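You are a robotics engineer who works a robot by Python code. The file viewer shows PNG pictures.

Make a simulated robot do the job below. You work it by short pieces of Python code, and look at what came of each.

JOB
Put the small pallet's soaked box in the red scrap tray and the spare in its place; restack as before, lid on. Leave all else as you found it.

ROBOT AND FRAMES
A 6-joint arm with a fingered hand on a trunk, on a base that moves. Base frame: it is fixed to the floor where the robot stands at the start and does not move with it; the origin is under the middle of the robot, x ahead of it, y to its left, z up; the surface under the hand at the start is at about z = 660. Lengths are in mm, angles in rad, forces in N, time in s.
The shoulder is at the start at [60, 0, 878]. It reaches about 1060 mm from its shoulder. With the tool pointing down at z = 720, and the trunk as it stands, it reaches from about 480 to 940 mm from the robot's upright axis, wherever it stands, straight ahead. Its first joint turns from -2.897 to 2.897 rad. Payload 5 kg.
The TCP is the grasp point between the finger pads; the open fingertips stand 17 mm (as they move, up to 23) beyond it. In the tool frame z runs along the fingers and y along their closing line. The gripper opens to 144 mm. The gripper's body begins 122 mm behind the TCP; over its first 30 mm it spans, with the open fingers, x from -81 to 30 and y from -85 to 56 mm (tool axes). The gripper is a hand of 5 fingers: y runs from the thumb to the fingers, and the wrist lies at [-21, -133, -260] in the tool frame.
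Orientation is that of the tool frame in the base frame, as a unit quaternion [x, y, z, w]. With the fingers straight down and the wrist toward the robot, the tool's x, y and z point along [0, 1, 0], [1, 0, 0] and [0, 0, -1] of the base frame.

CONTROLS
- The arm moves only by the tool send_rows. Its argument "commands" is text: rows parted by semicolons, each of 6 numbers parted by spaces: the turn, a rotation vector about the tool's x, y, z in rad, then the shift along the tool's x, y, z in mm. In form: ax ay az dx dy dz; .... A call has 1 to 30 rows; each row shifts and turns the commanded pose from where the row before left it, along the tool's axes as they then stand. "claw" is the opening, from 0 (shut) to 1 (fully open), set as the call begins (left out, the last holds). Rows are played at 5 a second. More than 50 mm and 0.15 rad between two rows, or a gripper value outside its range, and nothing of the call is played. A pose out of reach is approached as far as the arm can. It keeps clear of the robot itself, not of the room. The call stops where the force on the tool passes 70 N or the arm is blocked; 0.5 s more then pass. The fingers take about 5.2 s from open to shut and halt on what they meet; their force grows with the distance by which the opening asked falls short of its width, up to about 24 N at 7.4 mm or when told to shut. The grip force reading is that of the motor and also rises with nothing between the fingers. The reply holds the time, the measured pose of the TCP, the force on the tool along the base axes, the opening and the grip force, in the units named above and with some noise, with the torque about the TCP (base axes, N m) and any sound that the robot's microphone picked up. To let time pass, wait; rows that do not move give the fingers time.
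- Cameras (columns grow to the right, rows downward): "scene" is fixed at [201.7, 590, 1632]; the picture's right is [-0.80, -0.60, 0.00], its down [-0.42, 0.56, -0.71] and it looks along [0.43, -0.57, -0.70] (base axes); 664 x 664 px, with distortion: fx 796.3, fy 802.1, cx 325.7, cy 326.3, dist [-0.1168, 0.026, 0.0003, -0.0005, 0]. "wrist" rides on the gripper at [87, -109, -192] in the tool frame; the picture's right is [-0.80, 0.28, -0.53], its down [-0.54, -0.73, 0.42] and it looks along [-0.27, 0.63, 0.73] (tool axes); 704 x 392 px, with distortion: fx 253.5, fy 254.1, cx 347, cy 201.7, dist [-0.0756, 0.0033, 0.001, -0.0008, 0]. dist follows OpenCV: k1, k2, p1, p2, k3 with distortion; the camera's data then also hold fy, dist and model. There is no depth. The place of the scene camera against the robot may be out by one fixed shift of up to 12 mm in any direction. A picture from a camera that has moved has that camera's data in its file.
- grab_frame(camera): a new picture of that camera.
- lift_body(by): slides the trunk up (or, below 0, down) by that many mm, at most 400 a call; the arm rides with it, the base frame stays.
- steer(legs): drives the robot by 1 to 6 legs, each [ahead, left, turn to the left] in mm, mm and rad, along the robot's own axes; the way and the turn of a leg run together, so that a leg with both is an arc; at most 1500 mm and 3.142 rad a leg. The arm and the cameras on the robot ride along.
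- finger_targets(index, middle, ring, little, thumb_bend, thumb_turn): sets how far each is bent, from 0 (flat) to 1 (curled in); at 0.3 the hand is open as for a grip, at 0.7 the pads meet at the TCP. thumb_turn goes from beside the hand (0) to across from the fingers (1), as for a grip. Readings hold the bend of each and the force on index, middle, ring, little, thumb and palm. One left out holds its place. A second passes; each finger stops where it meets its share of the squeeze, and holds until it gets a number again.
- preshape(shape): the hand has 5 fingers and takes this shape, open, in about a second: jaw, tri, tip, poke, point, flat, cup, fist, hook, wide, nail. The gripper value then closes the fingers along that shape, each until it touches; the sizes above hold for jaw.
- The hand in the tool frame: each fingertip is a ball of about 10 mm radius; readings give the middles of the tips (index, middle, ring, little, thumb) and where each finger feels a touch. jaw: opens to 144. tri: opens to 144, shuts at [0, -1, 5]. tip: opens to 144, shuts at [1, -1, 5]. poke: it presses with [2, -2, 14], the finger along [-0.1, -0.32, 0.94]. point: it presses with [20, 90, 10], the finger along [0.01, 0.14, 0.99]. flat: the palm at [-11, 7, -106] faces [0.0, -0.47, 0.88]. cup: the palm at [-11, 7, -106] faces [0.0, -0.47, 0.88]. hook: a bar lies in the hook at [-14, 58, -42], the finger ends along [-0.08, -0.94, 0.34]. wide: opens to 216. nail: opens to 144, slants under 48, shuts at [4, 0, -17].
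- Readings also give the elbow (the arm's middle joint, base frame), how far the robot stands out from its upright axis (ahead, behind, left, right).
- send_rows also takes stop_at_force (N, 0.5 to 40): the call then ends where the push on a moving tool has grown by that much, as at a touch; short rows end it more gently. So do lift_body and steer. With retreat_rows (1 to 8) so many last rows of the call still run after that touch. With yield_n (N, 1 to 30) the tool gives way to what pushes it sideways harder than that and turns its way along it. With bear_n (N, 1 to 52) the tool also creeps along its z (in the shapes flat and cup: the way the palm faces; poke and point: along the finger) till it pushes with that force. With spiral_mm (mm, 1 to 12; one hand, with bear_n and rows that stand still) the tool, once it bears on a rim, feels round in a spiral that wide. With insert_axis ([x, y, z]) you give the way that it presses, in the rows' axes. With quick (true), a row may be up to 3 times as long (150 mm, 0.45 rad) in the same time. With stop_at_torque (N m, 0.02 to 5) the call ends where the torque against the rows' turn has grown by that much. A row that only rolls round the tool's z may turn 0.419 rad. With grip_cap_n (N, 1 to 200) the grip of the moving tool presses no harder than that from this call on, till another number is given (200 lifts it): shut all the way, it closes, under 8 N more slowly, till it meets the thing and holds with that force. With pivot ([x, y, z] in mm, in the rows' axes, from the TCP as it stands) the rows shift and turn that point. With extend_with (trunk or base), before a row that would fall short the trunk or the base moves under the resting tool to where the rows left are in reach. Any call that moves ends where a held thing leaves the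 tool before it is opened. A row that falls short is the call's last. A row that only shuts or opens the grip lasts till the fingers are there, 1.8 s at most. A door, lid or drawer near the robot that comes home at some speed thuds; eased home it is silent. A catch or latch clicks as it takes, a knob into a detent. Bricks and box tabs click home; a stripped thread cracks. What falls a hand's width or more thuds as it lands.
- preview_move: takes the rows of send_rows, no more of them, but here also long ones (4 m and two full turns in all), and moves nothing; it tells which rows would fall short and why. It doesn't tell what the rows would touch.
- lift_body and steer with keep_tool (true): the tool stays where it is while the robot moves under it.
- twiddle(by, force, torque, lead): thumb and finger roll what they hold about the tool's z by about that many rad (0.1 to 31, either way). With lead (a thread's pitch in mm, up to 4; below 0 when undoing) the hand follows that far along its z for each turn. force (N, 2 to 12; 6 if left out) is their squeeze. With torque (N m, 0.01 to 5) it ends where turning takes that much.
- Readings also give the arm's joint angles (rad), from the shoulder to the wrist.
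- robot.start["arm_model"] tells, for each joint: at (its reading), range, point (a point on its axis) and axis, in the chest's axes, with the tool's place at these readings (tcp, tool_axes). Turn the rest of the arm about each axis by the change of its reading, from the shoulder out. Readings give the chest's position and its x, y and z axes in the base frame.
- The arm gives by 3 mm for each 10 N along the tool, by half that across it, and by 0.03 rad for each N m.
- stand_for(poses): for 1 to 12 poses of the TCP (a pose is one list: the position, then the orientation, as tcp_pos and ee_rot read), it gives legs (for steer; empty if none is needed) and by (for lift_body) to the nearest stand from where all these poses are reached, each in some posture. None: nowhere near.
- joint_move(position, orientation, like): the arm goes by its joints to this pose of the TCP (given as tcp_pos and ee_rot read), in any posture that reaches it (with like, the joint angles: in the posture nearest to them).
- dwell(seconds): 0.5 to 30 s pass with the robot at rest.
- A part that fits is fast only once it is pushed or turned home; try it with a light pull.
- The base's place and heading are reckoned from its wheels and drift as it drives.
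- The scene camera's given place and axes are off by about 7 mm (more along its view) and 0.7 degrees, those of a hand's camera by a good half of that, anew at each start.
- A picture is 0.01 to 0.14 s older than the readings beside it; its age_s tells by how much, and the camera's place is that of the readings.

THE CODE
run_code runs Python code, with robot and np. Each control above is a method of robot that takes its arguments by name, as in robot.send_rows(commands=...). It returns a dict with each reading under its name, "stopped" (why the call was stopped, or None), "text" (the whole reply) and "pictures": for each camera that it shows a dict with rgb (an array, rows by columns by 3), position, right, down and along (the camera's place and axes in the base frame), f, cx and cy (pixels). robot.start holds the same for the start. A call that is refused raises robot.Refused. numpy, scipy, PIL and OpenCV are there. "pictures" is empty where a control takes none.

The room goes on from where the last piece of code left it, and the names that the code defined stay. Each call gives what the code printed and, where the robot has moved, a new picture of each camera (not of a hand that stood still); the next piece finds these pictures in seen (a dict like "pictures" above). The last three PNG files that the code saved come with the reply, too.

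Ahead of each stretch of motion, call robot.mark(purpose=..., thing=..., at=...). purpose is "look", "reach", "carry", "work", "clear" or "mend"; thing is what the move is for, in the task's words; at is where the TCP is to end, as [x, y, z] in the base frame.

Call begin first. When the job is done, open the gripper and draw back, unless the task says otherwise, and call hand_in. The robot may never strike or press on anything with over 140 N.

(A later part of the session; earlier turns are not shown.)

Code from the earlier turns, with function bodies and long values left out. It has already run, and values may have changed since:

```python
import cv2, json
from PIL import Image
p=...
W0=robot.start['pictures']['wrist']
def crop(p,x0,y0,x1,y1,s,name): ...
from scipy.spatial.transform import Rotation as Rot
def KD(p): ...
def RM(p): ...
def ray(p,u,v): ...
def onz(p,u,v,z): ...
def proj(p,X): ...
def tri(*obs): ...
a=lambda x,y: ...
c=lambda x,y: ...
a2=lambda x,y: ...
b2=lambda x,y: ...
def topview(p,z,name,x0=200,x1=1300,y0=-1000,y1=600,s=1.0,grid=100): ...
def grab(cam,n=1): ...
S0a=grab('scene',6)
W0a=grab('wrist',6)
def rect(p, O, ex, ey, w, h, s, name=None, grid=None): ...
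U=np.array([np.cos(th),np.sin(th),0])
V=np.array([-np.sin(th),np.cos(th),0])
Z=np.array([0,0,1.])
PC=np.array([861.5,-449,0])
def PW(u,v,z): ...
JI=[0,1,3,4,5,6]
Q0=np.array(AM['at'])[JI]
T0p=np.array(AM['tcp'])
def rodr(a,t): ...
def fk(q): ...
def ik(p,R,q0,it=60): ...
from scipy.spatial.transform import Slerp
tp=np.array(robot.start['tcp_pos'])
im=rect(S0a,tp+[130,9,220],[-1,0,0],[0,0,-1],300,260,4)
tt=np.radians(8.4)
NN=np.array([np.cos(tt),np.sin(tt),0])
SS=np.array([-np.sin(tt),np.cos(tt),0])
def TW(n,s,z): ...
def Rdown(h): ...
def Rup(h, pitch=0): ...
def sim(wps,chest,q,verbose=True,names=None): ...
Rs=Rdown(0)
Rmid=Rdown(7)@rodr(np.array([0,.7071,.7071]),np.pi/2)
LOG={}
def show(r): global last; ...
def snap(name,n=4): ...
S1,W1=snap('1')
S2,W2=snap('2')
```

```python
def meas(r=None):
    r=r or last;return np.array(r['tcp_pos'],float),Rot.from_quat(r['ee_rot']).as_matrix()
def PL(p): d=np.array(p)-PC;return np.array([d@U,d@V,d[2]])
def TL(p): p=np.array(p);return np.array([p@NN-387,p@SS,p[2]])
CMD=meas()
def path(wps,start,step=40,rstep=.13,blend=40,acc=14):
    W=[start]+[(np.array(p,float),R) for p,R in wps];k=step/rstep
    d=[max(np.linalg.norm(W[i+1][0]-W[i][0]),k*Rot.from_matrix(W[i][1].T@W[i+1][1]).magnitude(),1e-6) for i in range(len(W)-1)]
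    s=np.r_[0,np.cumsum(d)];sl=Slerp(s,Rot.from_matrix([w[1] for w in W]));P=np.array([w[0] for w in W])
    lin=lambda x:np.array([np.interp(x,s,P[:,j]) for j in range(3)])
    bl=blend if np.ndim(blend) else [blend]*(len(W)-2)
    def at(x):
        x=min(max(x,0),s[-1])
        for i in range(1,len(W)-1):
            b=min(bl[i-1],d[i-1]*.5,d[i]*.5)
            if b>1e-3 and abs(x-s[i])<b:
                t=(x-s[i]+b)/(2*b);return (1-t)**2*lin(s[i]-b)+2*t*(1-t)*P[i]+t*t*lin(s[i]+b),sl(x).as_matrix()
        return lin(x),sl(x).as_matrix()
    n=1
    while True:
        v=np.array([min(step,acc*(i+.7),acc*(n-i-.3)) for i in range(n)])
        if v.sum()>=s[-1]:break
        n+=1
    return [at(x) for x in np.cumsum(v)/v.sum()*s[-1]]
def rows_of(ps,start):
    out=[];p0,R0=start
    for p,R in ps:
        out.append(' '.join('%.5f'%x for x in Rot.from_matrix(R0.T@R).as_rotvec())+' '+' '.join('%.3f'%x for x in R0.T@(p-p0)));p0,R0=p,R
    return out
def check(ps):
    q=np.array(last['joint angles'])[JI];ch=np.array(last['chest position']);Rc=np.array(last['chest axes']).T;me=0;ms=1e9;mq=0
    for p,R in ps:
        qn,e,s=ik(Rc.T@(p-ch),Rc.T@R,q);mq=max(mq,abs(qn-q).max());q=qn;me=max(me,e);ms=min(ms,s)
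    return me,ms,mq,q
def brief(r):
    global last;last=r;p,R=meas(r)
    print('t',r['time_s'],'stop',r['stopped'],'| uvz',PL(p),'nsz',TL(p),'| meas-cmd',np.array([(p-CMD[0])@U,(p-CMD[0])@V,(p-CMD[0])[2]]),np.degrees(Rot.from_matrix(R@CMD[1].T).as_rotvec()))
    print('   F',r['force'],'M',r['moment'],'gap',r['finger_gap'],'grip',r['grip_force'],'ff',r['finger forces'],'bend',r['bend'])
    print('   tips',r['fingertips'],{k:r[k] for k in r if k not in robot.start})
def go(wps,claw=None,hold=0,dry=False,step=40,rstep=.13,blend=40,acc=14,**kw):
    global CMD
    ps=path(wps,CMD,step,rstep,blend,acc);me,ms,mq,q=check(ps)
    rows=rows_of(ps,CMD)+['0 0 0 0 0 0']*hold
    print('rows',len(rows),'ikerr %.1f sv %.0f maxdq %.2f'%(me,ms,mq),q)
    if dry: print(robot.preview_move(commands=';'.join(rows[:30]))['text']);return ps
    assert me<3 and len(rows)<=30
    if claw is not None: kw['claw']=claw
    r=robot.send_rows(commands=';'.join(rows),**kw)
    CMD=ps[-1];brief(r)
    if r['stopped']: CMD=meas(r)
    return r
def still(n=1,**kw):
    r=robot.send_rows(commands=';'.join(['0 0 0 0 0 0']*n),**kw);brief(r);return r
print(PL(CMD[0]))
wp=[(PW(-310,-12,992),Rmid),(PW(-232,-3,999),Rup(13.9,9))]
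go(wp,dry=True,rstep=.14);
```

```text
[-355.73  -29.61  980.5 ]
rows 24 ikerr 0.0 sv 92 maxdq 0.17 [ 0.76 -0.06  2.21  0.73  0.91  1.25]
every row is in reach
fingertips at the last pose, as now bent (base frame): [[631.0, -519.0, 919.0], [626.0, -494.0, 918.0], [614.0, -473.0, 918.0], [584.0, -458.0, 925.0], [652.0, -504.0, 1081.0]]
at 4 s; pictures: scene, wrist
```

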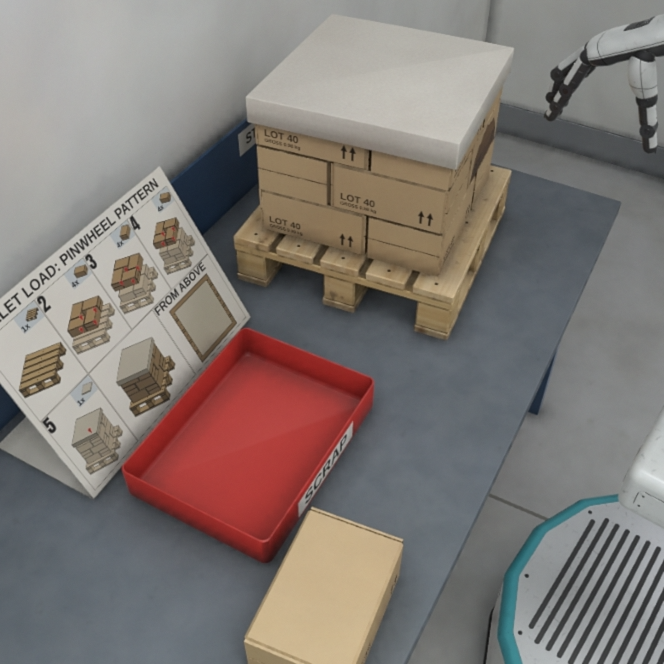

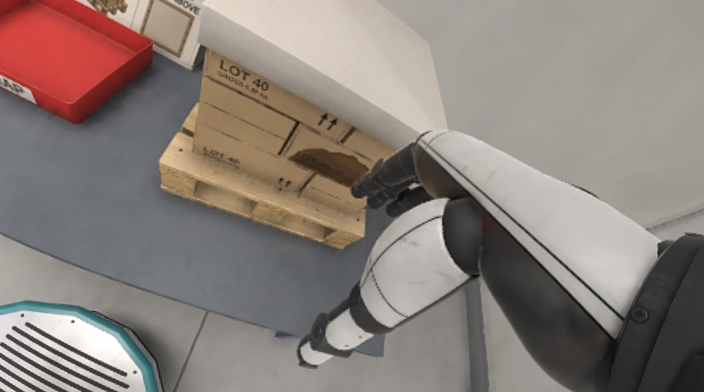

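```python
brief(robot.preshape(shape='tri'))
S2b,W2b=snap('2b',2)
go(wp,claw=62/144,rstep=.14)
S3,W3=snap('3')
crop(S2b,500,0,664,180,6,'a.png');crop(S3,420,0,664,220,6,'b.png');crop(W3,0,0,704,392,2,'c.png')
```

```text
t 5.0 stop None | uvz [-356.79  -31.    981.1 ] nsz [  47.49 -635.08  981.1 ] | meas-cmd [-1.06 -1.38  0.6 ] [0. 0. 0.]
   F [-0.1, 0.9, 0.1] M [-0.02, 0.0, 0.01] gap 142.1 grip 0.1 ff [0.0, 0.0, 0.0, 0.0, 0.1, 0.0] bend [0.31, 0.3, 0.92, 0.93, 0.31, 0.97]
   tips [[12.1, 81.1, 5.4], [-12.4, 82.1, 5.9], [-35.5, -11.2, -71.8], [-50.7, -12.7, -80.0], [0.0, -83.4, 2.5]] {}
rows 24 ikerr 0.0 sv 92 maxdq 0.17 [ 0.76 -0.06  2.21  0.73  0.91  1.25]
t 10.2 stop None | uvz [-233.22   -2.86  999.8 ] nsz [ 167.8  -595.23  999.8 ] | meas-cmd [-1.22  0.14  0.8 ] [-0.31  0.21  0.07]
   F [0.0, -0.2, 0.6] M [-0.01, 0.03, -0.01] gap 62.2 grip 0.0 ff [0.0, 0.1, 0.0, 0.0, 0.1, 0.1] bend [0.53, 0.53, 0.95, 0.96, 0.53, 1.0]
   tips [[12.7, 41.3, 4.9], [-13.2, 40.9, 5.3], [-34.6, -10.7, -78.9], [-51.8, -10.9, -88.0], [0.3, -41.8, 4.7]] {"joints allow a turn about the tool's z of": [3.491, -0.524]}
at 10 s; pictures: scene, wrist, a.png, b.png, c.png
```

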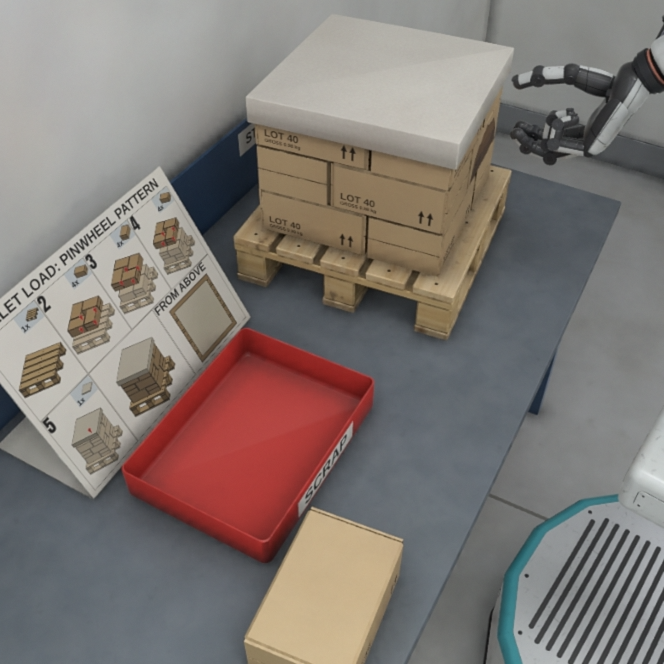

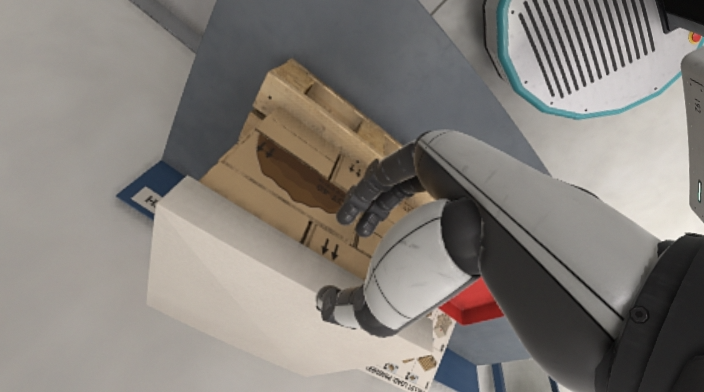

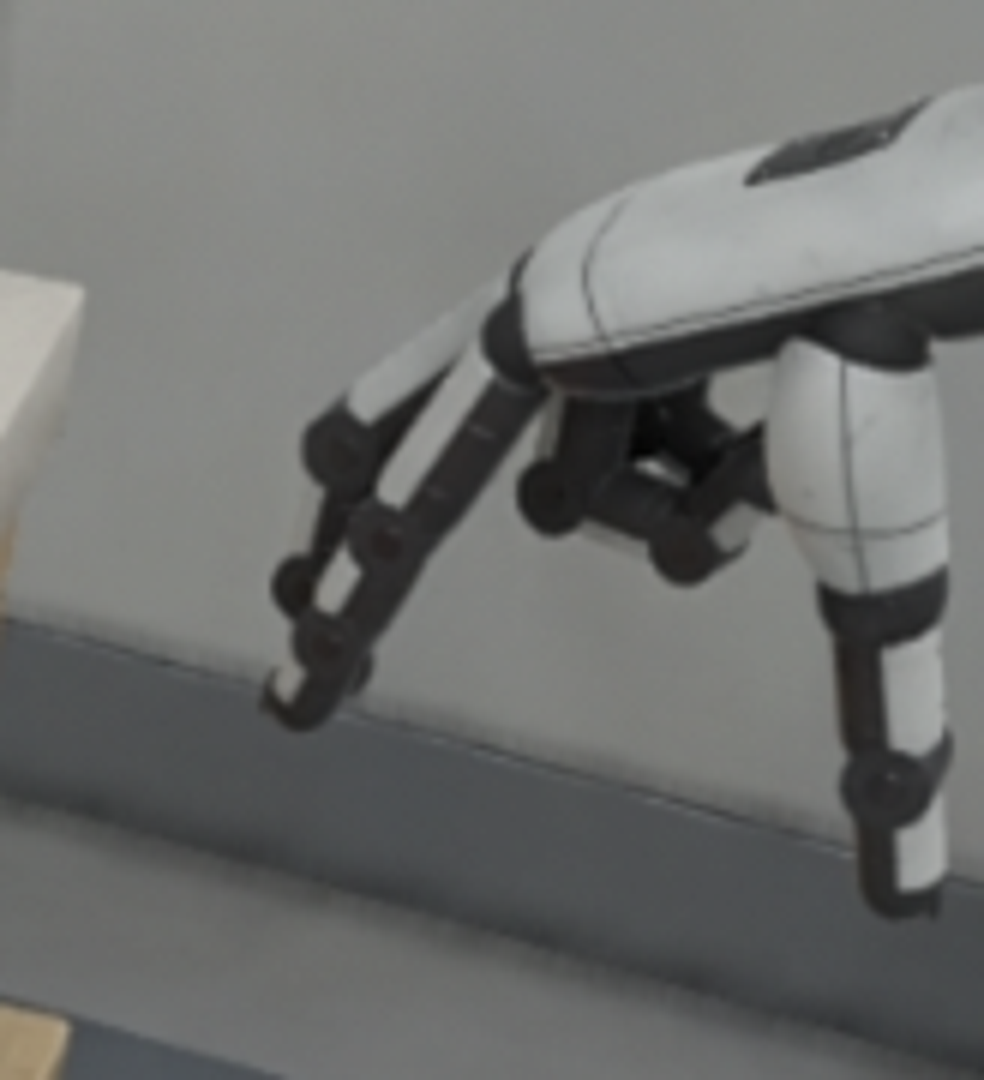

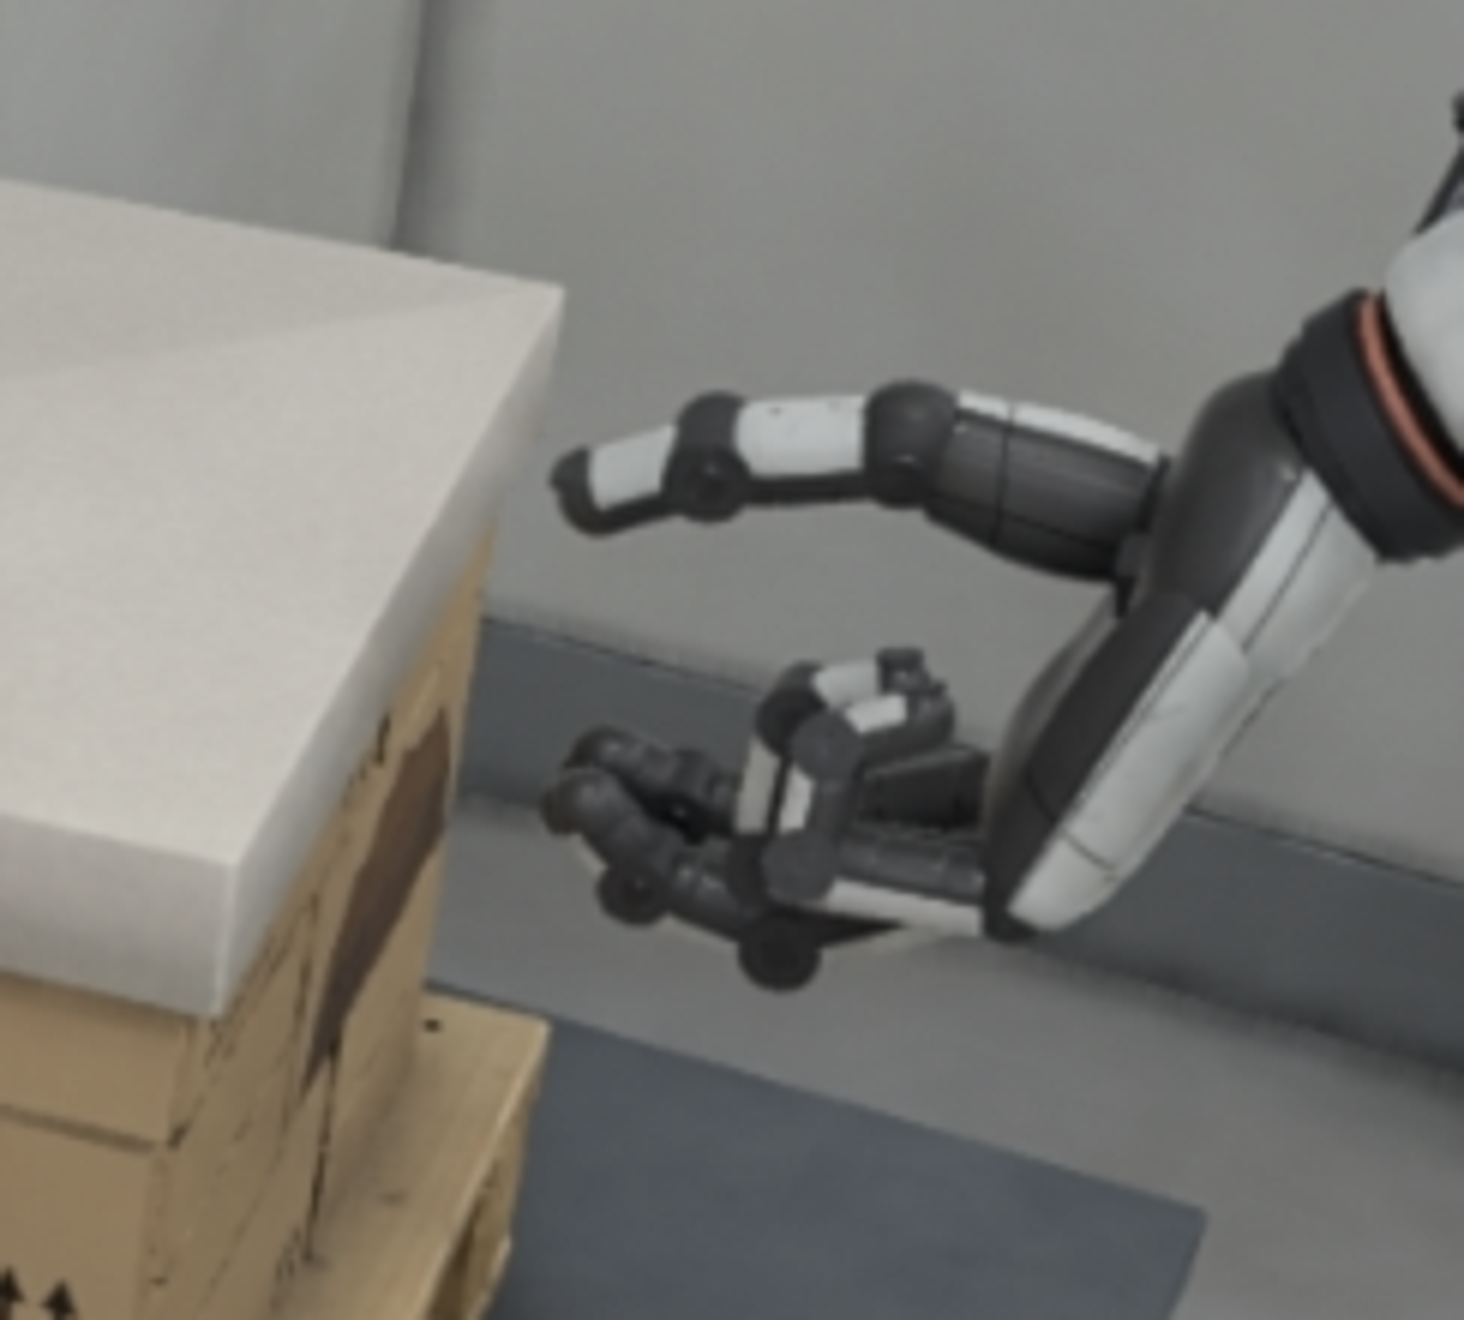

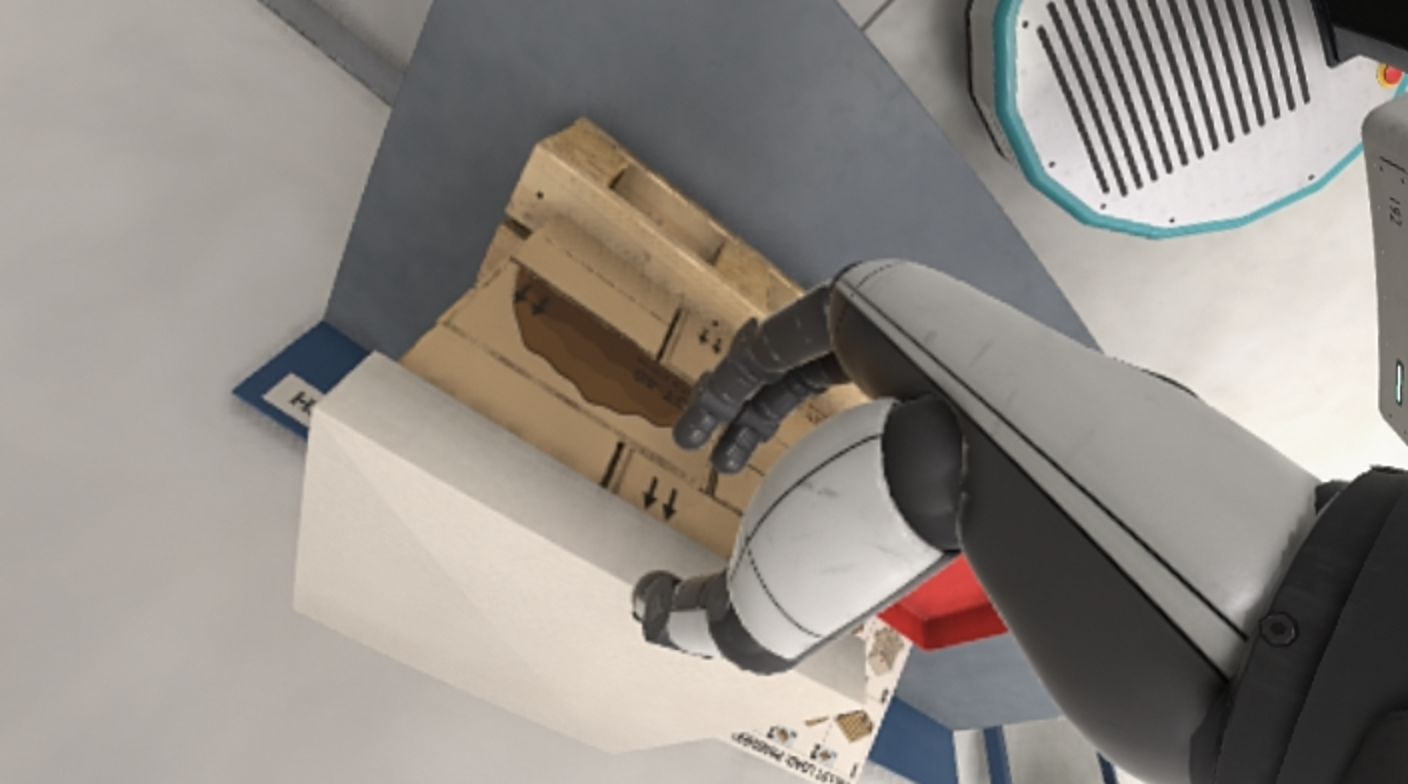

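```python
from scipy.optimize import least_squares
h=lambda x,y:((x+.5)/2-.5,(y+.5)/2-.5)
def cz(x0,y0,s): return lambda x,y:(x0+(x+.5)/s-.5,y0+(y+.5)/s-.5)
def dot(p,uv,r=2):
    g=p['rgb'].astype(float).mean(2);x,y=int(round(uv[0])),int(round(uv[1]))
    w=g[y-r:y+r+1,x-r:x+r+1];j,i=np.unravel_index(w.argmin(),w.shape);x+=i-r;y+=j-r
    w=g[y-2:y+3,x-2:x+3];w=np.clip(np.median(w)-w-3,0,None);Y,X=np.mgrid[y-2:y+3,x-2:x+3]
    return ((w*X).sum()/w.sum(),(w*Y).sum()/w.sum())
s3=cz(420,0,6);s0=cz(470,140,6);s2=cz(500,0,6)
OBS=[]
def add(n,lst,nail=False,sig=.6):
    for v,uv in lst:
        if nail: uv=dot(S0a if v=='S' else LOG[v]['W'],uv)
        OBS.append((n,v,np.array(uv),.3 if nail else sig))
add('n1',[('S',a(866,1135)),('1',h(654,414)),('2',h(362,300))],1)
add('n2',[('S',a(987,890)),('2',h(561,379)),('3',h(715,324))],1)
add('n3',[('S',a(1089,683)),('2',h(716,439)),('3',h(540,195))],1)
add('n4',[('S',a(676,1083)),('0',c(257,567))],1)
add('n5',[('S',a(492,1032)),('0',c(265,455))],1)
add('lidNL',[('S',a(955,572)),('0',c(862,234)),('3',h(866,703))])
add('lidNR',[('S',a(1175,192)),('0',c(1292,746)),('3',h(312,408))])
add('lidFR',[('S',a(449,58)),('1',h(1007,211)),('2',h(858,86)),('3',h(293,609))])
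add('lidFL',[('S',a(104,387)),('1',h(818,52)),('3',h(614,752))])
add('lidNLb',[('S',a(945,678)),('0',c(722,353)),('2',h(396,86))])
add('lidNRb',[('0',c(1205,792)),('3',h(374,351))])
add('tab',[('S',s3(1208,1212)),('0',(508,364)),('1',h(924,726)),('2',h(767,714))])
add('sign',[('S',a2(600,68)),('0',b2(1247,344)),('1',h(585,239)),('2',h(385,139))])
add('lab',[('S',a2(1010,487)),('0',b2(775,426)),('1',h(379,306)),('2',h(61,181))])
add('lab2',[('S',a2(794,815)),('0',b2(360,211)),('1',h(207,226))])
add('spare',[('S',a2(847,828)),('0',b2(228,143)),('1',h(155,209))])
TIP=[('S','3',4,s3(595,497)),('S','3',0,s3(603,763)),('S','3',1,s3(583,803)),('S','0',0,s0(155,852)),('S','0',4,s0(795,1118)),('S','2b',0,s2(302,697)),('S','2b',4,s2(898,882)),('W','3',0,h(692,432)),('W','3',1,h(730,457)),('W','0',0,c(236,760))]
RW0=meas(robot.start)[1].T@RM(W0).T
def adj(p,d,odo=None):
    q=dict(p);R=RM(p).T;u_,_,vt=np.linalg.svd(R);R=u_@vt;pos=np.array(p['position'])+R@d[:3];R=R@Rot.from_rotvec(d[3:6]).as_matrix()
    if odo is not None: Ro=rodr(Z,odo[2]);pos=Ro@pos+[odo[0],odo[1],0];R=Ro@R
    q['position']=pos;q['right'],q['down'],q['along']=R.T;return q
def BA(extra=None):
    global dS,dW,odo,PTS,dV
    names=sorted({o[0] for o in OBS});views=sorted({o[1] for o in OBS}-{'S'})
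    X0=np.array([tri(*[((S0a if v=='S' else LOG[v]['W']),*uv) for n,v,uv,s in OBS if n==m])[0] for m in names])
    nv=len(views)
    def f(x,pr=False):
        dS,dW,odo=x[:6],x[6:12],x[12:15];dv=x[15:15+6*nv].reshape(-1,6);X=dict(zip(names,x[15+6*nv:].reshape(-1,3)))
        C={v:adj(LOG[v]['W'],dW+dv[i],odo if v in('0','1') else None) for i,v in enumerate(views)};C['S']=adj(S0a,dS)
        r=[dS[:3]/9,dS[3:]/.01,dW[:3]/3,dW[3:]/.006,odo/[5,5,.008],(dv/[.7,.7,.7,.002,.002,.002]).ravel()]
        for n,v,uv,s in OBS:
            e=proj(C[v],X[n])[0]-uv;r.append(e/s)
            if pr and np.abs(e).max()>1:print(n,v,e)
        for cam,v,i,uv in TIP:
            p,R=meas(LOG[v]['r']);P=p+R@LOG[v]['r']['fingertips'][i]
            if cam=='S':
                if v in('0','1'):P=rodr(Z,odo[2])@P+[odo[0],odo[1],0]
                e=proj(C['S'],P)[0]-uv
            else: e=proj(adj(LOG[v]['W'],dW),P)[0]-uv
            r.append(e/.9)
            if pr:print('tip',cam,v,i,e)
        if extra: r.append(extra(X))
        return np.concatenate(r)
    s=least_squares(f,np.r_[np.zeros(15+6*nv),X0.ravel()],x_scale='jac',loss='soft_l1');f(s.x,1)
    dS,dW,odo=s.x[:6],s.x[6:12],s.x[12:15];PTS=dict(zip(names,s.x[15+6*nv:].reshape(-1,3)));dV=dict(zip(views,s.x[15:15+6*nv].reshape(-1,6)))
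    print('dS',dS[:3],np.degrees(dS[3:]),'dW',dW[:3],np.degrees(dW[3:]),'odo',odo[:2],np.degrees(odo[2]))
    for n in names:print(n,PTS[n],'uvz',PL(PTS[n]),'nsz',TL(PTS[n]))
BA()
cS=lambda p:adj(p,dS)
cW=lambda p:adj(p,dW)
```

```text
sign 2 [-1.2   0.31]
tip S 3 4 [-0.09 -0.25]
tip S 3 0 [0.44 0.15]
tip S 3 1 [-0.08  0.93]
tip S 0 0 [ 0.33 -0.05]
tip S 0 4 [-0.37 -1.52]
tip S 2b 0 [-0.29  0.47]
tip S 2b 4 [ 0.73 -0.57]
tip W 3 0 [-0.14 -1.  ]
tip W 3 1 [ 0.29 -0.06]
tip W 0 0 [ 0.1  -0.33]
dS [10.09 -0.34 21.68] [ 0.12 -0.06 -0.05] dW [ 1.65 -0.55 -1.92] [-0.3  -0.42  0.18] odo [-1.62 -4.32] 0.07324772259473762
lab [616.55 -35.67 707.51] uvz [-138.48  460.07  707.51] nsz [ 217.73 -125.35  707.51]
lab2 [592.35 120.84 707.18] uvz [-124.38  617.81  707.18] nsz [216.64  33.01 707.18]
lidFL [ 975.2  -241.14 1019.49] uvz [ 160.3   174.46 1019.49] nsz [ 542.51 -381.01 1019.49]
lidFR [1056.76 -570.45 1020.37] uvz [ 160.37 -164.81 1020.37] nsz [ 575.09 -718.71 1020.37]
lidNL [ 646.66 -324.36 1018.52] uvz [-178.61  172.6  1018.52] nsz [ 205.34 -415.34 1018.52]
lidNLb [ 646.12 -324.69  976.34] uvz [-179.21  172.41  976.34] nsz [ 204.76 -415.6   976.34]
lidNR [ 728.04 -652.98 1019.72] uvz [-178.55 -165.95 1019.72] nsz [ 237.84 -752.33 1019.72]
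lidNRb [ 719.74 -652.09  983.55] uvz [-186.4  -163.09  983.55] nsz [ 229.76 -750.23  983.55]
n1 [ 649.32 -312.46  761.84] uvz [-173.16  183.52  761.84] nsz [ 209.71 -403.96  761.84]
n2 [ 692.92 -486.37  762.11] uvz [-172.62    4.22  762.11] nsz [ 227.43 -582.38  762.11]
n3 [ 735.63 -659.84  763.11] uvz [-172.84 -174.43  763.11] nsz [ 244.35 -760.22  763.11]
n4 [ 729.1  -292.78  761.67] uvz [-91.   183.45 761.67] nsz [ 291.5  -396.15  761.67]
n5 [ 809.45 -273.58  761.5 ] uvz [ -8.39 182.79 761.5 ] nsz [ 373.8  -388.89  761.5 ]
sign [ 911.42 -141.96  665.95] uvz [122.22 286.06 665.95] nsz [ 493.9  -273.58  665.95]
spare [559.96 132.51 743.56] uvz [-153.01  636.92  743.56] nsz [186.31  49.28 743.56]
tab [ 527.89 -875.84  661.28] uvz [-426.38 -334.2   661.28] nsz [   7.28 -943.56  661.28]
at 10 s; pictures: none, as the robot has not moved
```

```python
robot.mark(purpose='reach',thing='lid',at=PW(-182,3,998).round().tolist())
RL=Rup(13.9,6)
go([(PW(-189,3.5,998),RL)],step=15,acc=6)
S4,W4=snap('4')
crop(S4,450,40,570,180,10,'a.png');crop(W4,130,100,480,392,4,'b.png')
```

```text
rows 5 ikerr 0.2 sv 83 maxdq 0.05 [0.68 0.   2.18 0.87 0.83 1.23]
t 12.4 stop None | uvz [-190.98    2.97  998.  ] nsz [ 209.28 -585.39  998.  ] | meas-cmd [-1.98 -0.53  0.  ] [-0.13  0.05  0.19]
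   F [-0.3, -0.5, -0.4] M [0.01, -0.01, 0.01] gap 62.3 grip 0.0 ff [0.0, 0.1, 0.0, 0.1, 0.1, 0.0] bend [0.53, 0.53, 0.95, 0.96, 0.53, 1.0]
   tips [[12.7, 41.3, 4.9], [-13.2, 40.9, 5.3], [-34.6, -10.7, -78.9], [-51.8, -10.9, -88.0], [0.3, -41.8, 4.7]] {"joints allow a turn about the tool's z of": [3.491, -0.524]}
at 12 s; pictures: scene, wrist, a.png, b.png
```

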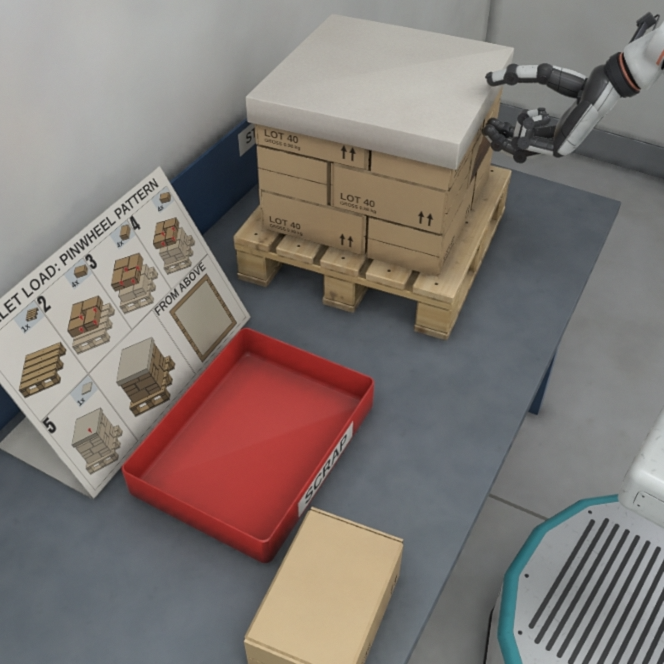

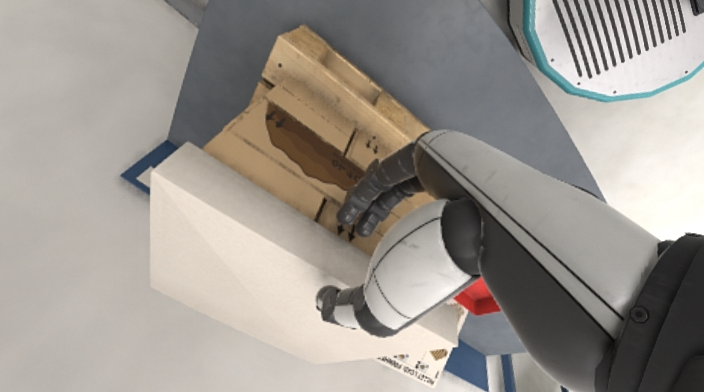

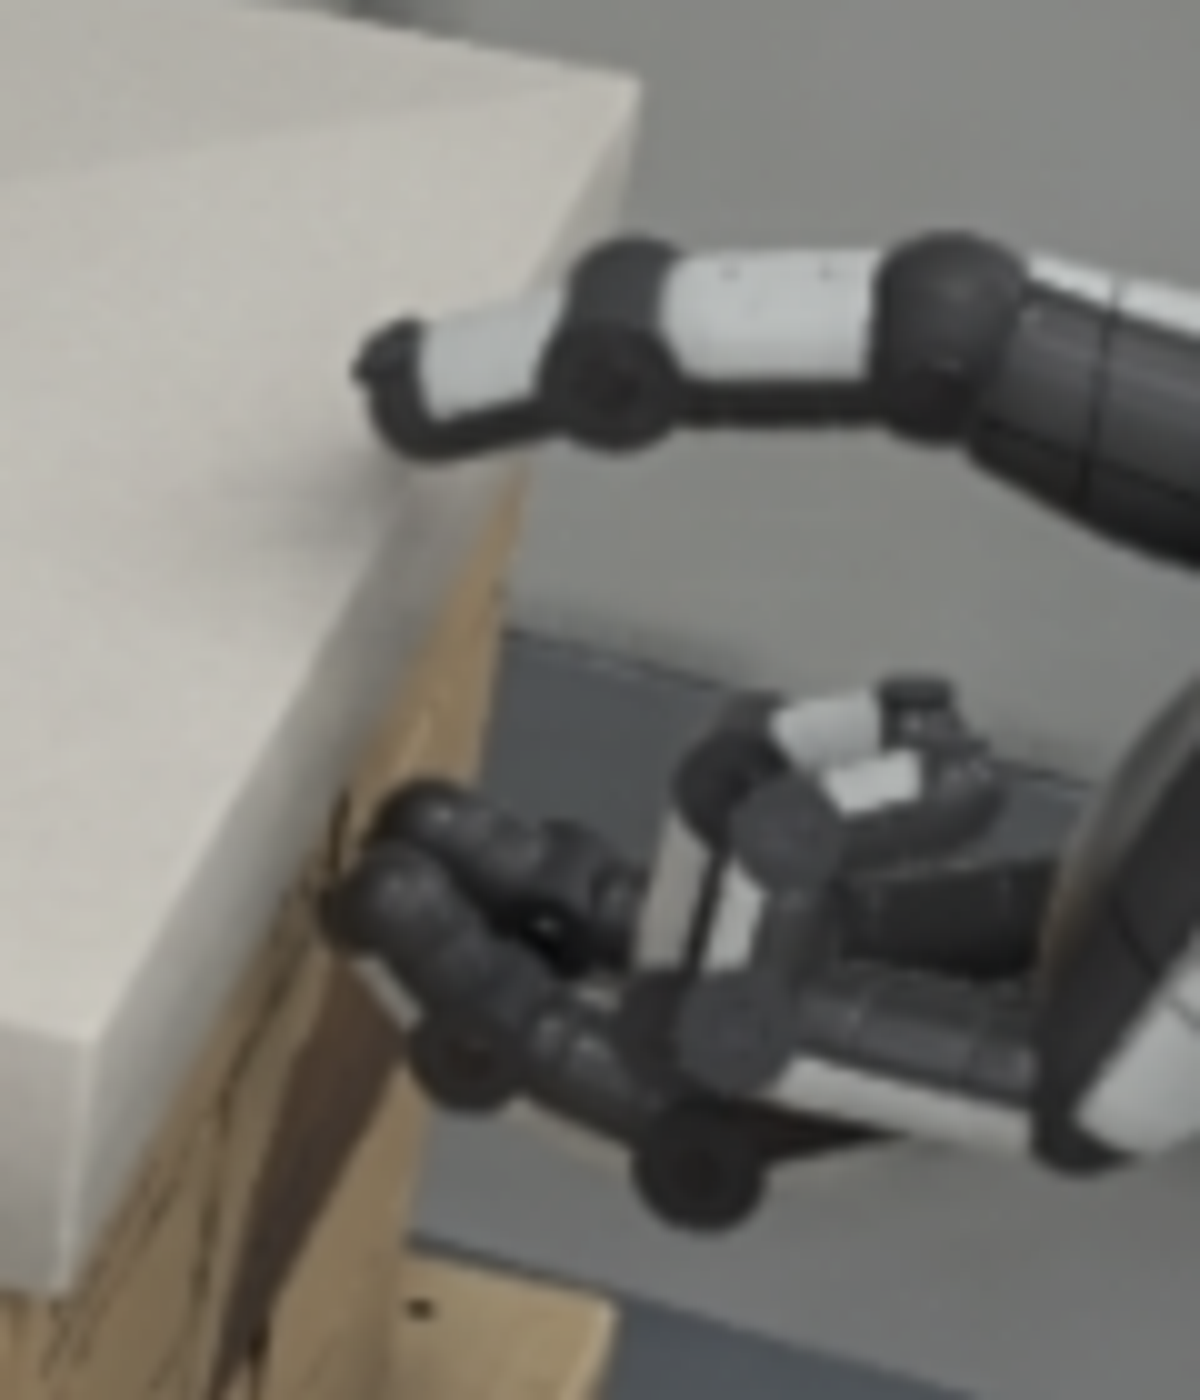

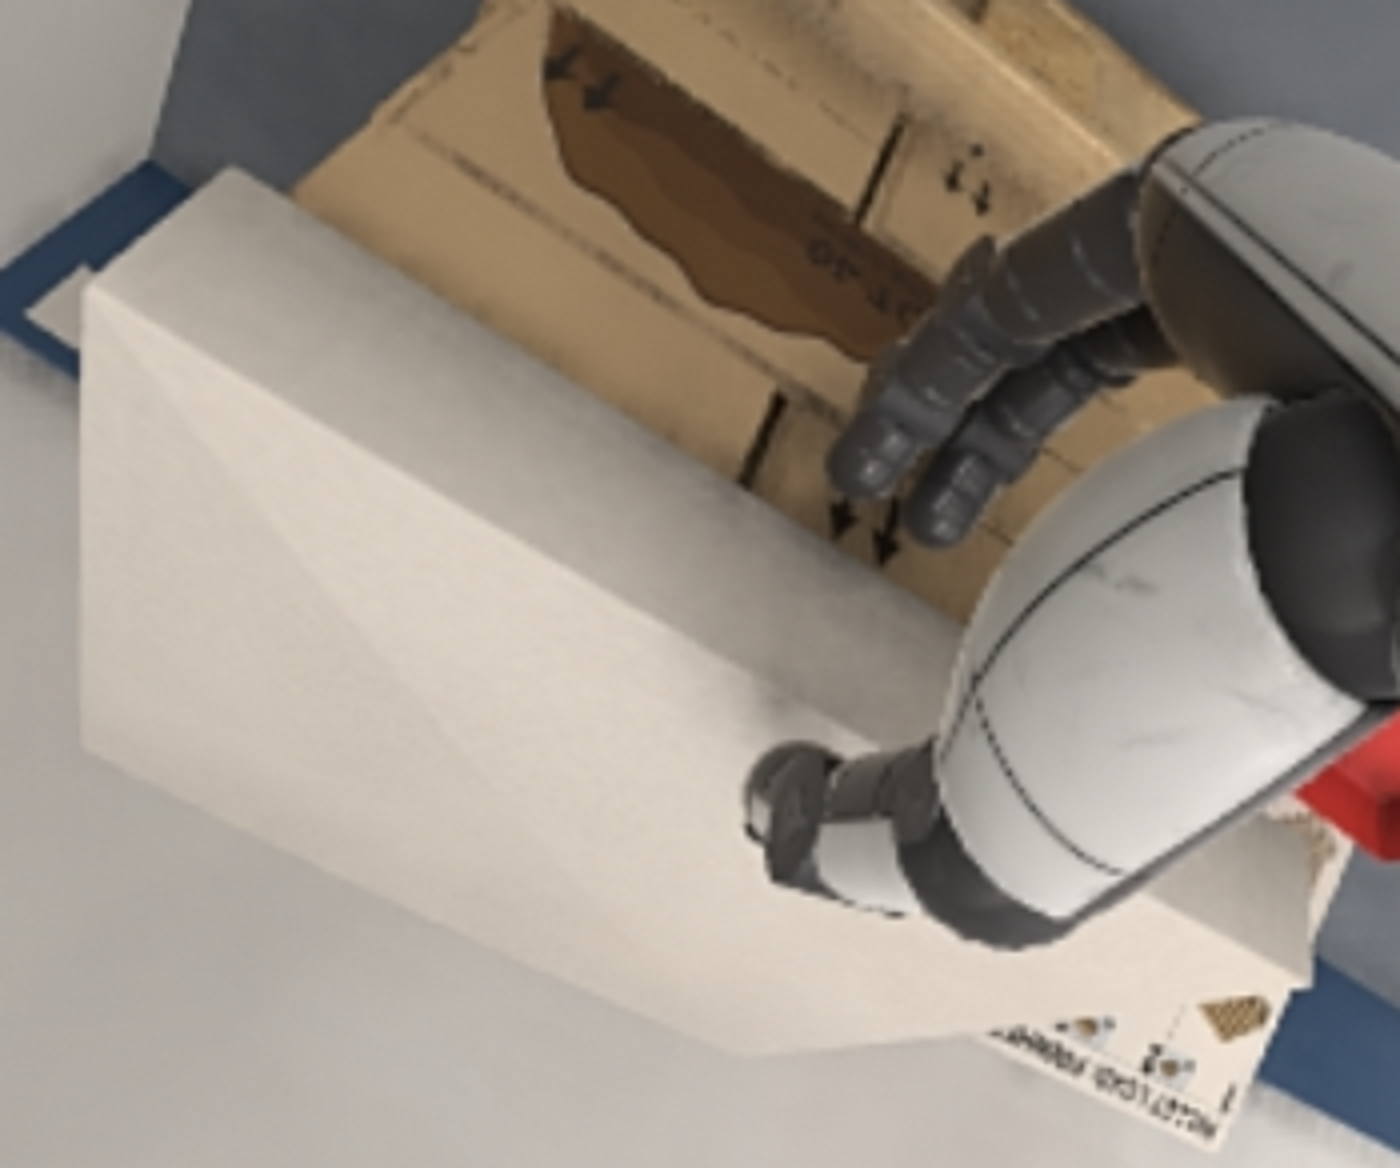

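```python
w4=cz(130,100,4)
add('lidNR',[('4',w4(84,288))]);add('lidNRb',[('4',w4(236,166))]);add('lidFR',[('4',w4(81,746))]);add('lidFL',[('4',w4(742,1056))]);add('lidNL',[('4',w4(1312,987))])
add('n3',[('4',(280,66))],1);add('n2',[('4',w4(975,152))],1)
OBS=[o for o in OBS if not(o[0]=='lidNRb')]
add('ar1',[('0',c(955,617)),('2',h(651,234)),('3',h(651,501)),('4',w4(843,522))],1)
add('ar2',[('0',c(972,640)),('2',h(668,241)),('3',h(670,512)),('4',w4(886,549))],1)
OBS=[(n,v,uv,.7 if n[:2]=='ar' else s) for n,v,uv,s in OBS]
BA(lambda X:np.array([X['lidNL'][2]-X['lidNR'][2],X['lidNL'][2]-X['lidFL'][2],X['lidFR'][2]-X['lidNR'][2],X['n1'][2]-X['n3'][2],X['n1'][2]-X['n5'][2]])/.7)
p,R=meas();print([PL(p+R@t) for t in last['fingertips']])
def onplane(p,uv,n,d):
    o,r=ray(p,*uv);return o+r*(d-o@n)/(r@n)
un=PTS['lidNR']@U
for uv in [(236,166),(600,402),(940,613),(84,288),(600,610)]: print(PL(onplane(cW(W4),w4(*uv),U,un)))
```

```text
code10:9: RuntimeWarning: invalid value encountered in scalar divide
  return ((w*X).sum()/w.sum(),(w*Y).sum()/w.sum())
Traceback (most recent call last):
  File "code12", line 9, in <module>
    BA(lambda X:np.array([X['lidNL'][2]-X['lidNR'][2],X['lidNL'][2]-X['lidFL'][2],X['lidFR'][2]-X['lidNR'][2],X['n1'][2]-X['n3'][2],X['n1'][2]-X['n5'][2]])/.7)
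    ~~^^^^^^^^^^^^^^^^^^^^^^^^^^^^^^^^^^^^^^^^^^^^^^^^^^^^^^^^^^^^^^^^^^^^^^^^^^^^^^^^^^^^^^^^^^^^^^^^^^^^^^^^^^^^^^^^^^^^^^^^^^^^^^^^^^^^^^^^^^^^^^^^^^^^^^^^^
  File "code10", line 60, in BA
    s=least_squares(f,np.r_[np.zeros(15+6*nv),X0.ravel()],x_scale='jac',loss='soft_l1');f(s.x,1)
ValueError: Initial guess is outside of provided bounds
at 12 s; pictures: none, as the robot has not moved
```

```python
print([o[:2] for o in OBS if np.isnan(o[2]).any()])
OBS=[o for o in OBS if not np.isnan(o[2]).any() and o[0][:2]!='ar']
add('ar1',[('0',c(955,617)),('2',h(651,234)),('3',h(651,501)),('4',w4(843,522))],sig=.8)
add('ar2',[('0',c(972,640)),('2',h(668,241)),('3',h(670,512)),('4',w4(886,549))],sig=.8)
lev=lambda X:np.array([X['lidNL'][2]-X['lidNR'][2],X['lidNL'][2]-X['lidFL'][2],X['lidFR'][2]-X['lidNR'][2],X['n1'][2]-X['n3'][2],X['n1'][2]-X['n5'][2]])/.7
BA(lev)
p,R=meas();print([PL(p+R@t) for t in last['fingertips']])
def onplane(p,uv,n,d):
    o,r=ray(p,*uv);return o+r*(d-o@n)/(r@n)
un=PTS['lidNR']@U
for uv in [(236,166),(600,402),(940,613),(84,288),(600,610)]: print(PL(onplane(cW(W4),w4(*uv),U,un)))
```

```text
[('ar2', '4')]
lidNL 3 [0.04 1.5 ]
lidFR 1 [-0.57  1.08]
tab 0 [-1.08 -0.09]
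sign 2 [-1.27  0.22]
ar1 0 [-2.79  0.57]
ar1 2 [4.21 1.73]
ar1 4 [0.31 1.59]
ar2 0 [ 4.76 -1.58]
ar2 2 [-4.69 -0.5 ]
tip S 3 4 [ 0.03 -0.21]
tip S 3 0 [0.57 0.08]
tip S 3 1 [0.04 0.87]
tip S 0 0 [ 0.35 -0.02]
tip S 0 4 [-0.54 -1.52]
tip S 2b 0 [-0.2  0.4]
tip S 2b 4 [ 0.67 -0.61]
tip W 3 0 [-0.34 -0.89]
tip W 3 1 [0.09 0.01]
tip W 0 0 [-0.07 -0.23]
dS [10.27 -1.94 19.26] [ 0.02 -0.09 -0.04] dW [ 2.23 -0.87 -2.3 ] [-0.34 -0.5   0.2 ] odo [-1.87 -4.09] 0.09635481047452182
ar1 [ 701.78 -485.86  957.09] uvz [-163.9     2.59  957.09] nsz [ 236.27 -583.17  957.09]
ar2 [ 681.99 -485.86  970.15] uvz [-183.11    7.34  970.15] nsz [ 216.7  -580.27  970.15]
lab [616.56 -34.73 707.42] uvz [-138.25  460.98  707.42] nsz [ 217.87 -124.42  707.42]
lab2 [592.19 122.04 707.35] uvz [-124.25  619.01  707.35] nsz [216.66  34.22 707.35]
lidFL [ 976.02 -240.86 1019.31] uvz [ 161.17  174.54 1019.31] nsz [ 543.36 -380.85 1019.31]
lidFR [1058.53 -571.42 1019.45] uvz [ 161.85 -166.17 1019.45] nsz [ 576.7  -719.92 1019.45]
lidNL [ 646.37 -323.64 1019.22] uvz [-178.72  173.37 1019.22] nsz [ 205.16 -414.6  1019.22]
lidNLb [ 646.51 -324.55  976.56] uvz [-178.8   172.45  976.56] nsz [ 205.16 -415.51  976.56]
lidNR [ 728.39 -653.16 1019.33] uvz [-178.25 -166.2  1019.33] nsz [ 238.17 -752.56 1019.33]
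n1 [ 649.47 -312.11  761.44] uvz [-172.93  183.82  761.44] nsz [ 209.91 -403.63  761.44]
n2 [ 693.47 -486.79  760.86] uvz [-172.18    3.68  760.86] nsz [ 227.92 -582.87  760.86]
n3 [ 736.35 -660.6   761.57] uvz [-172.31 -175.34  761.57] nsz [ 244.95 -761.08  761.57]
n4 [ 729.27 -292.15  761.55] uvz [-90.67 184.03 761.55] nsz [ 291.77 -395.55  761.55]
n5 [ 809.68 -272.85  761.38] uvz [ -7.98 183.44 761.38] nsz [ 374.14 -388.21  761.38]
sign [ 912.03 -141.12  665.29] uvz [123.01 286.72 665.29] nsz [ 494.63 -272.84  665.29]
spare [559.76 133.66 743.87] uvz [-152.94  638.08  743.87] nsz [186.28  50.45 743.87]
tab [ 528.04 -877.36  659.36] uvz [-426.6  -335.71  659.36] nsz [   7.21 -945.09  659.36]
[array([-190.44,   -9.82,  956.44]), array([-190.08,   16.09,  956.74]), array([-268.42,   37.34, 1016.92]), array([-277.51,   54.52, 1018.05]), array([-181.88,    2.78, 1039.07])]
[-178.25 -165.87  975.34]
[-178.25  -72.59  976.28]
[-178.25   29.41  975.74]
[-178.25 -166.24 1019.35]
[-178.25  -50.54 1022.56]
at 12 s; pictures: none, as the robot has not moved
```

```python
OBS=[o for o in OBS if o[0][:2]!='ar']
r=go([(PW(-178.5,3.5,998),RL)],step=.8,acc=5,stop_at_force=2)
print(r['text'])
S5,W5=snap('5')
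crop(S5,450,40,570,180,8,'a.png')
```

```text
rows 14 ikerr 0.0 sv 82 maxdq 0.01 [0.66 0.02 2.16 0.88 0.81 1.25]
t 15.4 stop stopped in row 12: the force on the tool changed by as much as was asked; the commanded pose now lies on the row's line, as far along as the tool got | uvz [-181.93    3.3   999.4 ] nsz [ 218.25 -584.18  999.4 ] | meas-cmd [-3.43 -0.2   1.4 ] [-0.09  0.11  0.03]
   F [-1.2, -0.1, 0.1] M [0.0, 0.02, 0.01] gap 62.5 grip 0.0 ff [0.0, 1.1, 0.1, 0.0, 0.1, 0.0] bend [0.53, 0.53, 0.95, 0.96, 0.53, 1.0]
   tips [[12.7, 41.3, 4.9], [-13.2, 40.9, 5.3], [-34.6, -10.7, -78.9], [-51.8, -10.9, -88.0], [0.3, -41.8, 4.7]] {'touch': [None, [-18.2, 38.9, 17.3], None, None, None], "joints allow a turn about the tool's z of": [3.491, -0.524], 'stopped in row 12': "the force on the tool changed by as much as was asked; the commanded pose now lies on the row's line, as far along as the tool got"}
time_s: 15.4
tcp_pos: [684.1, -489.5, 999.4]
ee_rot: [0.586, -0.458, 0.412, -0.526]
force: [-1.2, -0.1, 0.1]
moment: [0.0, 0.02, 0.01]
finger_gap: 62.5
grip_force: 0.0
shape: tri
bend: [0.53, 0.53, 0.95, 0.96, 0.53, 1.0]
finger forces: [0.0, 1.1, 0.1, 0.0, 0.1, 0.0]
fingertips: [[12.7, 41.3, 4.9], [-13.2, 40.9, 5.3], [-34.6, -10.7, -78.9], [-51.8, -10.9, -88.0], [0.3, -41.8, 4.7]]
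touch: [-, [-18.2, 38.9, 17.3], -, -, -]
joint angles: [0.672, 0.007, 0.0, 2.169, 0.866, 0.827, 1.243]
elbow: [158.6, -305.8, 1359.8]
joints allow a turn about the tool's z of: [3.491, -0.524]
trunk travel left (down, up): [-416.0, 174.0]
robot x, y, heading: [66.3, -281.8, 0.007]
stands out: [643.0, 319.0, 319.0, 363.0]
chest position: [64.1, -281.8, 1007.6]
chest axes: [[1.0, 0.006, -0.0004], [-0.006, 1.0, 0.0002], [0.0004, -0.0002, 1.0]]
stopped in row 12: the force on the tool changed by as much as was asked; the commanded pose now lies on the row's line, as far along as the tool got
at 15 s; pictures: scene, wrist, a.png
```

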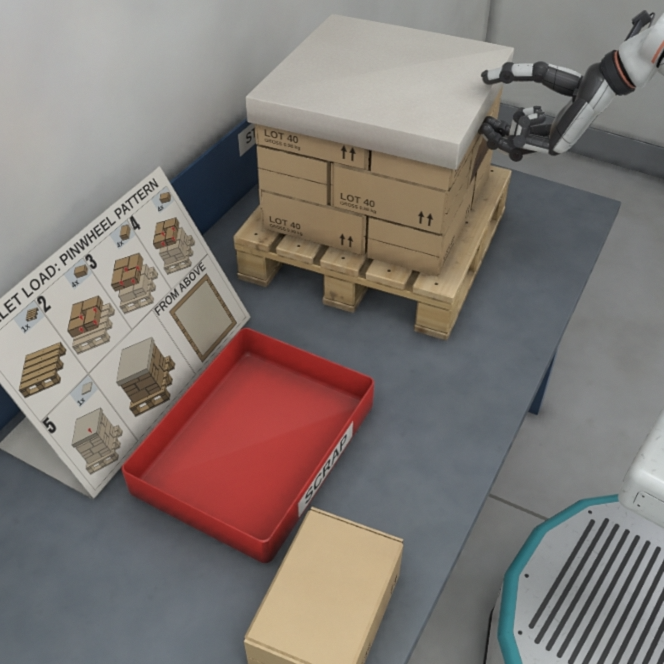

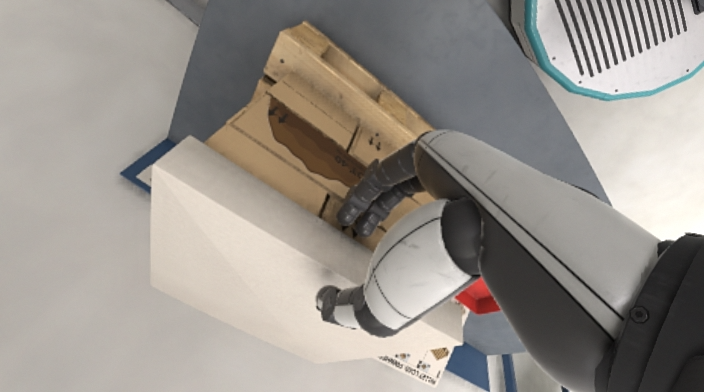

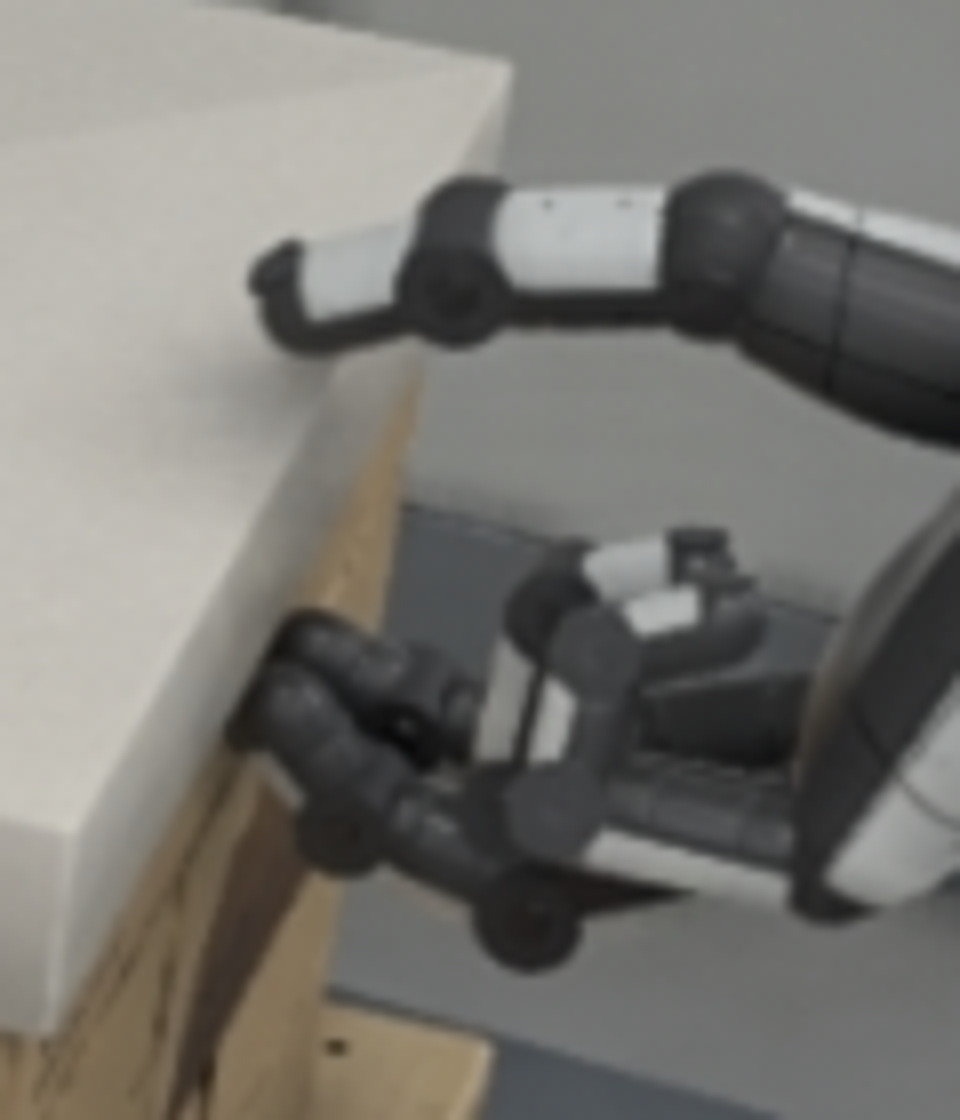

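```python
CMD=(PW(-181.5,3.5,998),RL)
r=go([(PW(-182.5,3.5,997.5),RL)],claw=0,hold=7)
S6,W6=snap('6')
crop(S6,450,40,570,180,8,'a.png');crop(W6,130,100,480,392,3,'b.png')
```

```text
rows 8 ikerr 0.0 sv 82 maxdq 0.01 [0.67 0.01 2.17 0.88 0.82 1.24]
t 17.5 stop None | uvz [-184.67    1.82 1000.2 ] nsz [ 215.67 -585.93 1000.2 ] | meas-cmd [-2.17 -1.68  2.7 ] [-0.13  0.05  0.19]
   F [-0.3, 0.0, 2.3] M [0.02, 0.17, -0.03] gap 35.9 grip 24.7 ff [12.4, 20.3, 0.0, 0.0, 18.2, 0.0] bend [0.63, 0.61, 1.0, 1.0, 0.6, 1.0]
   tips [[10.6, 24.3, 4.5], [-13.0, 27.1, 5.2], [-35.9, -8.8, -88.4], [-52.6, -9.1, -96.5], [0.1, -26.3, 2.8]] {'mean force': [-1.05, -0.21, 0.59], 'touch': [[15.1, 22.7, 15.0], [-8.9, 24.4, 14.9], None, None, [0.4, -17.9, 4.9]], "joints allow a turn about the tool's z of": [3.491, -0.524]}
at 18 s; pictures: scene, wrist, a.png, b.png
```

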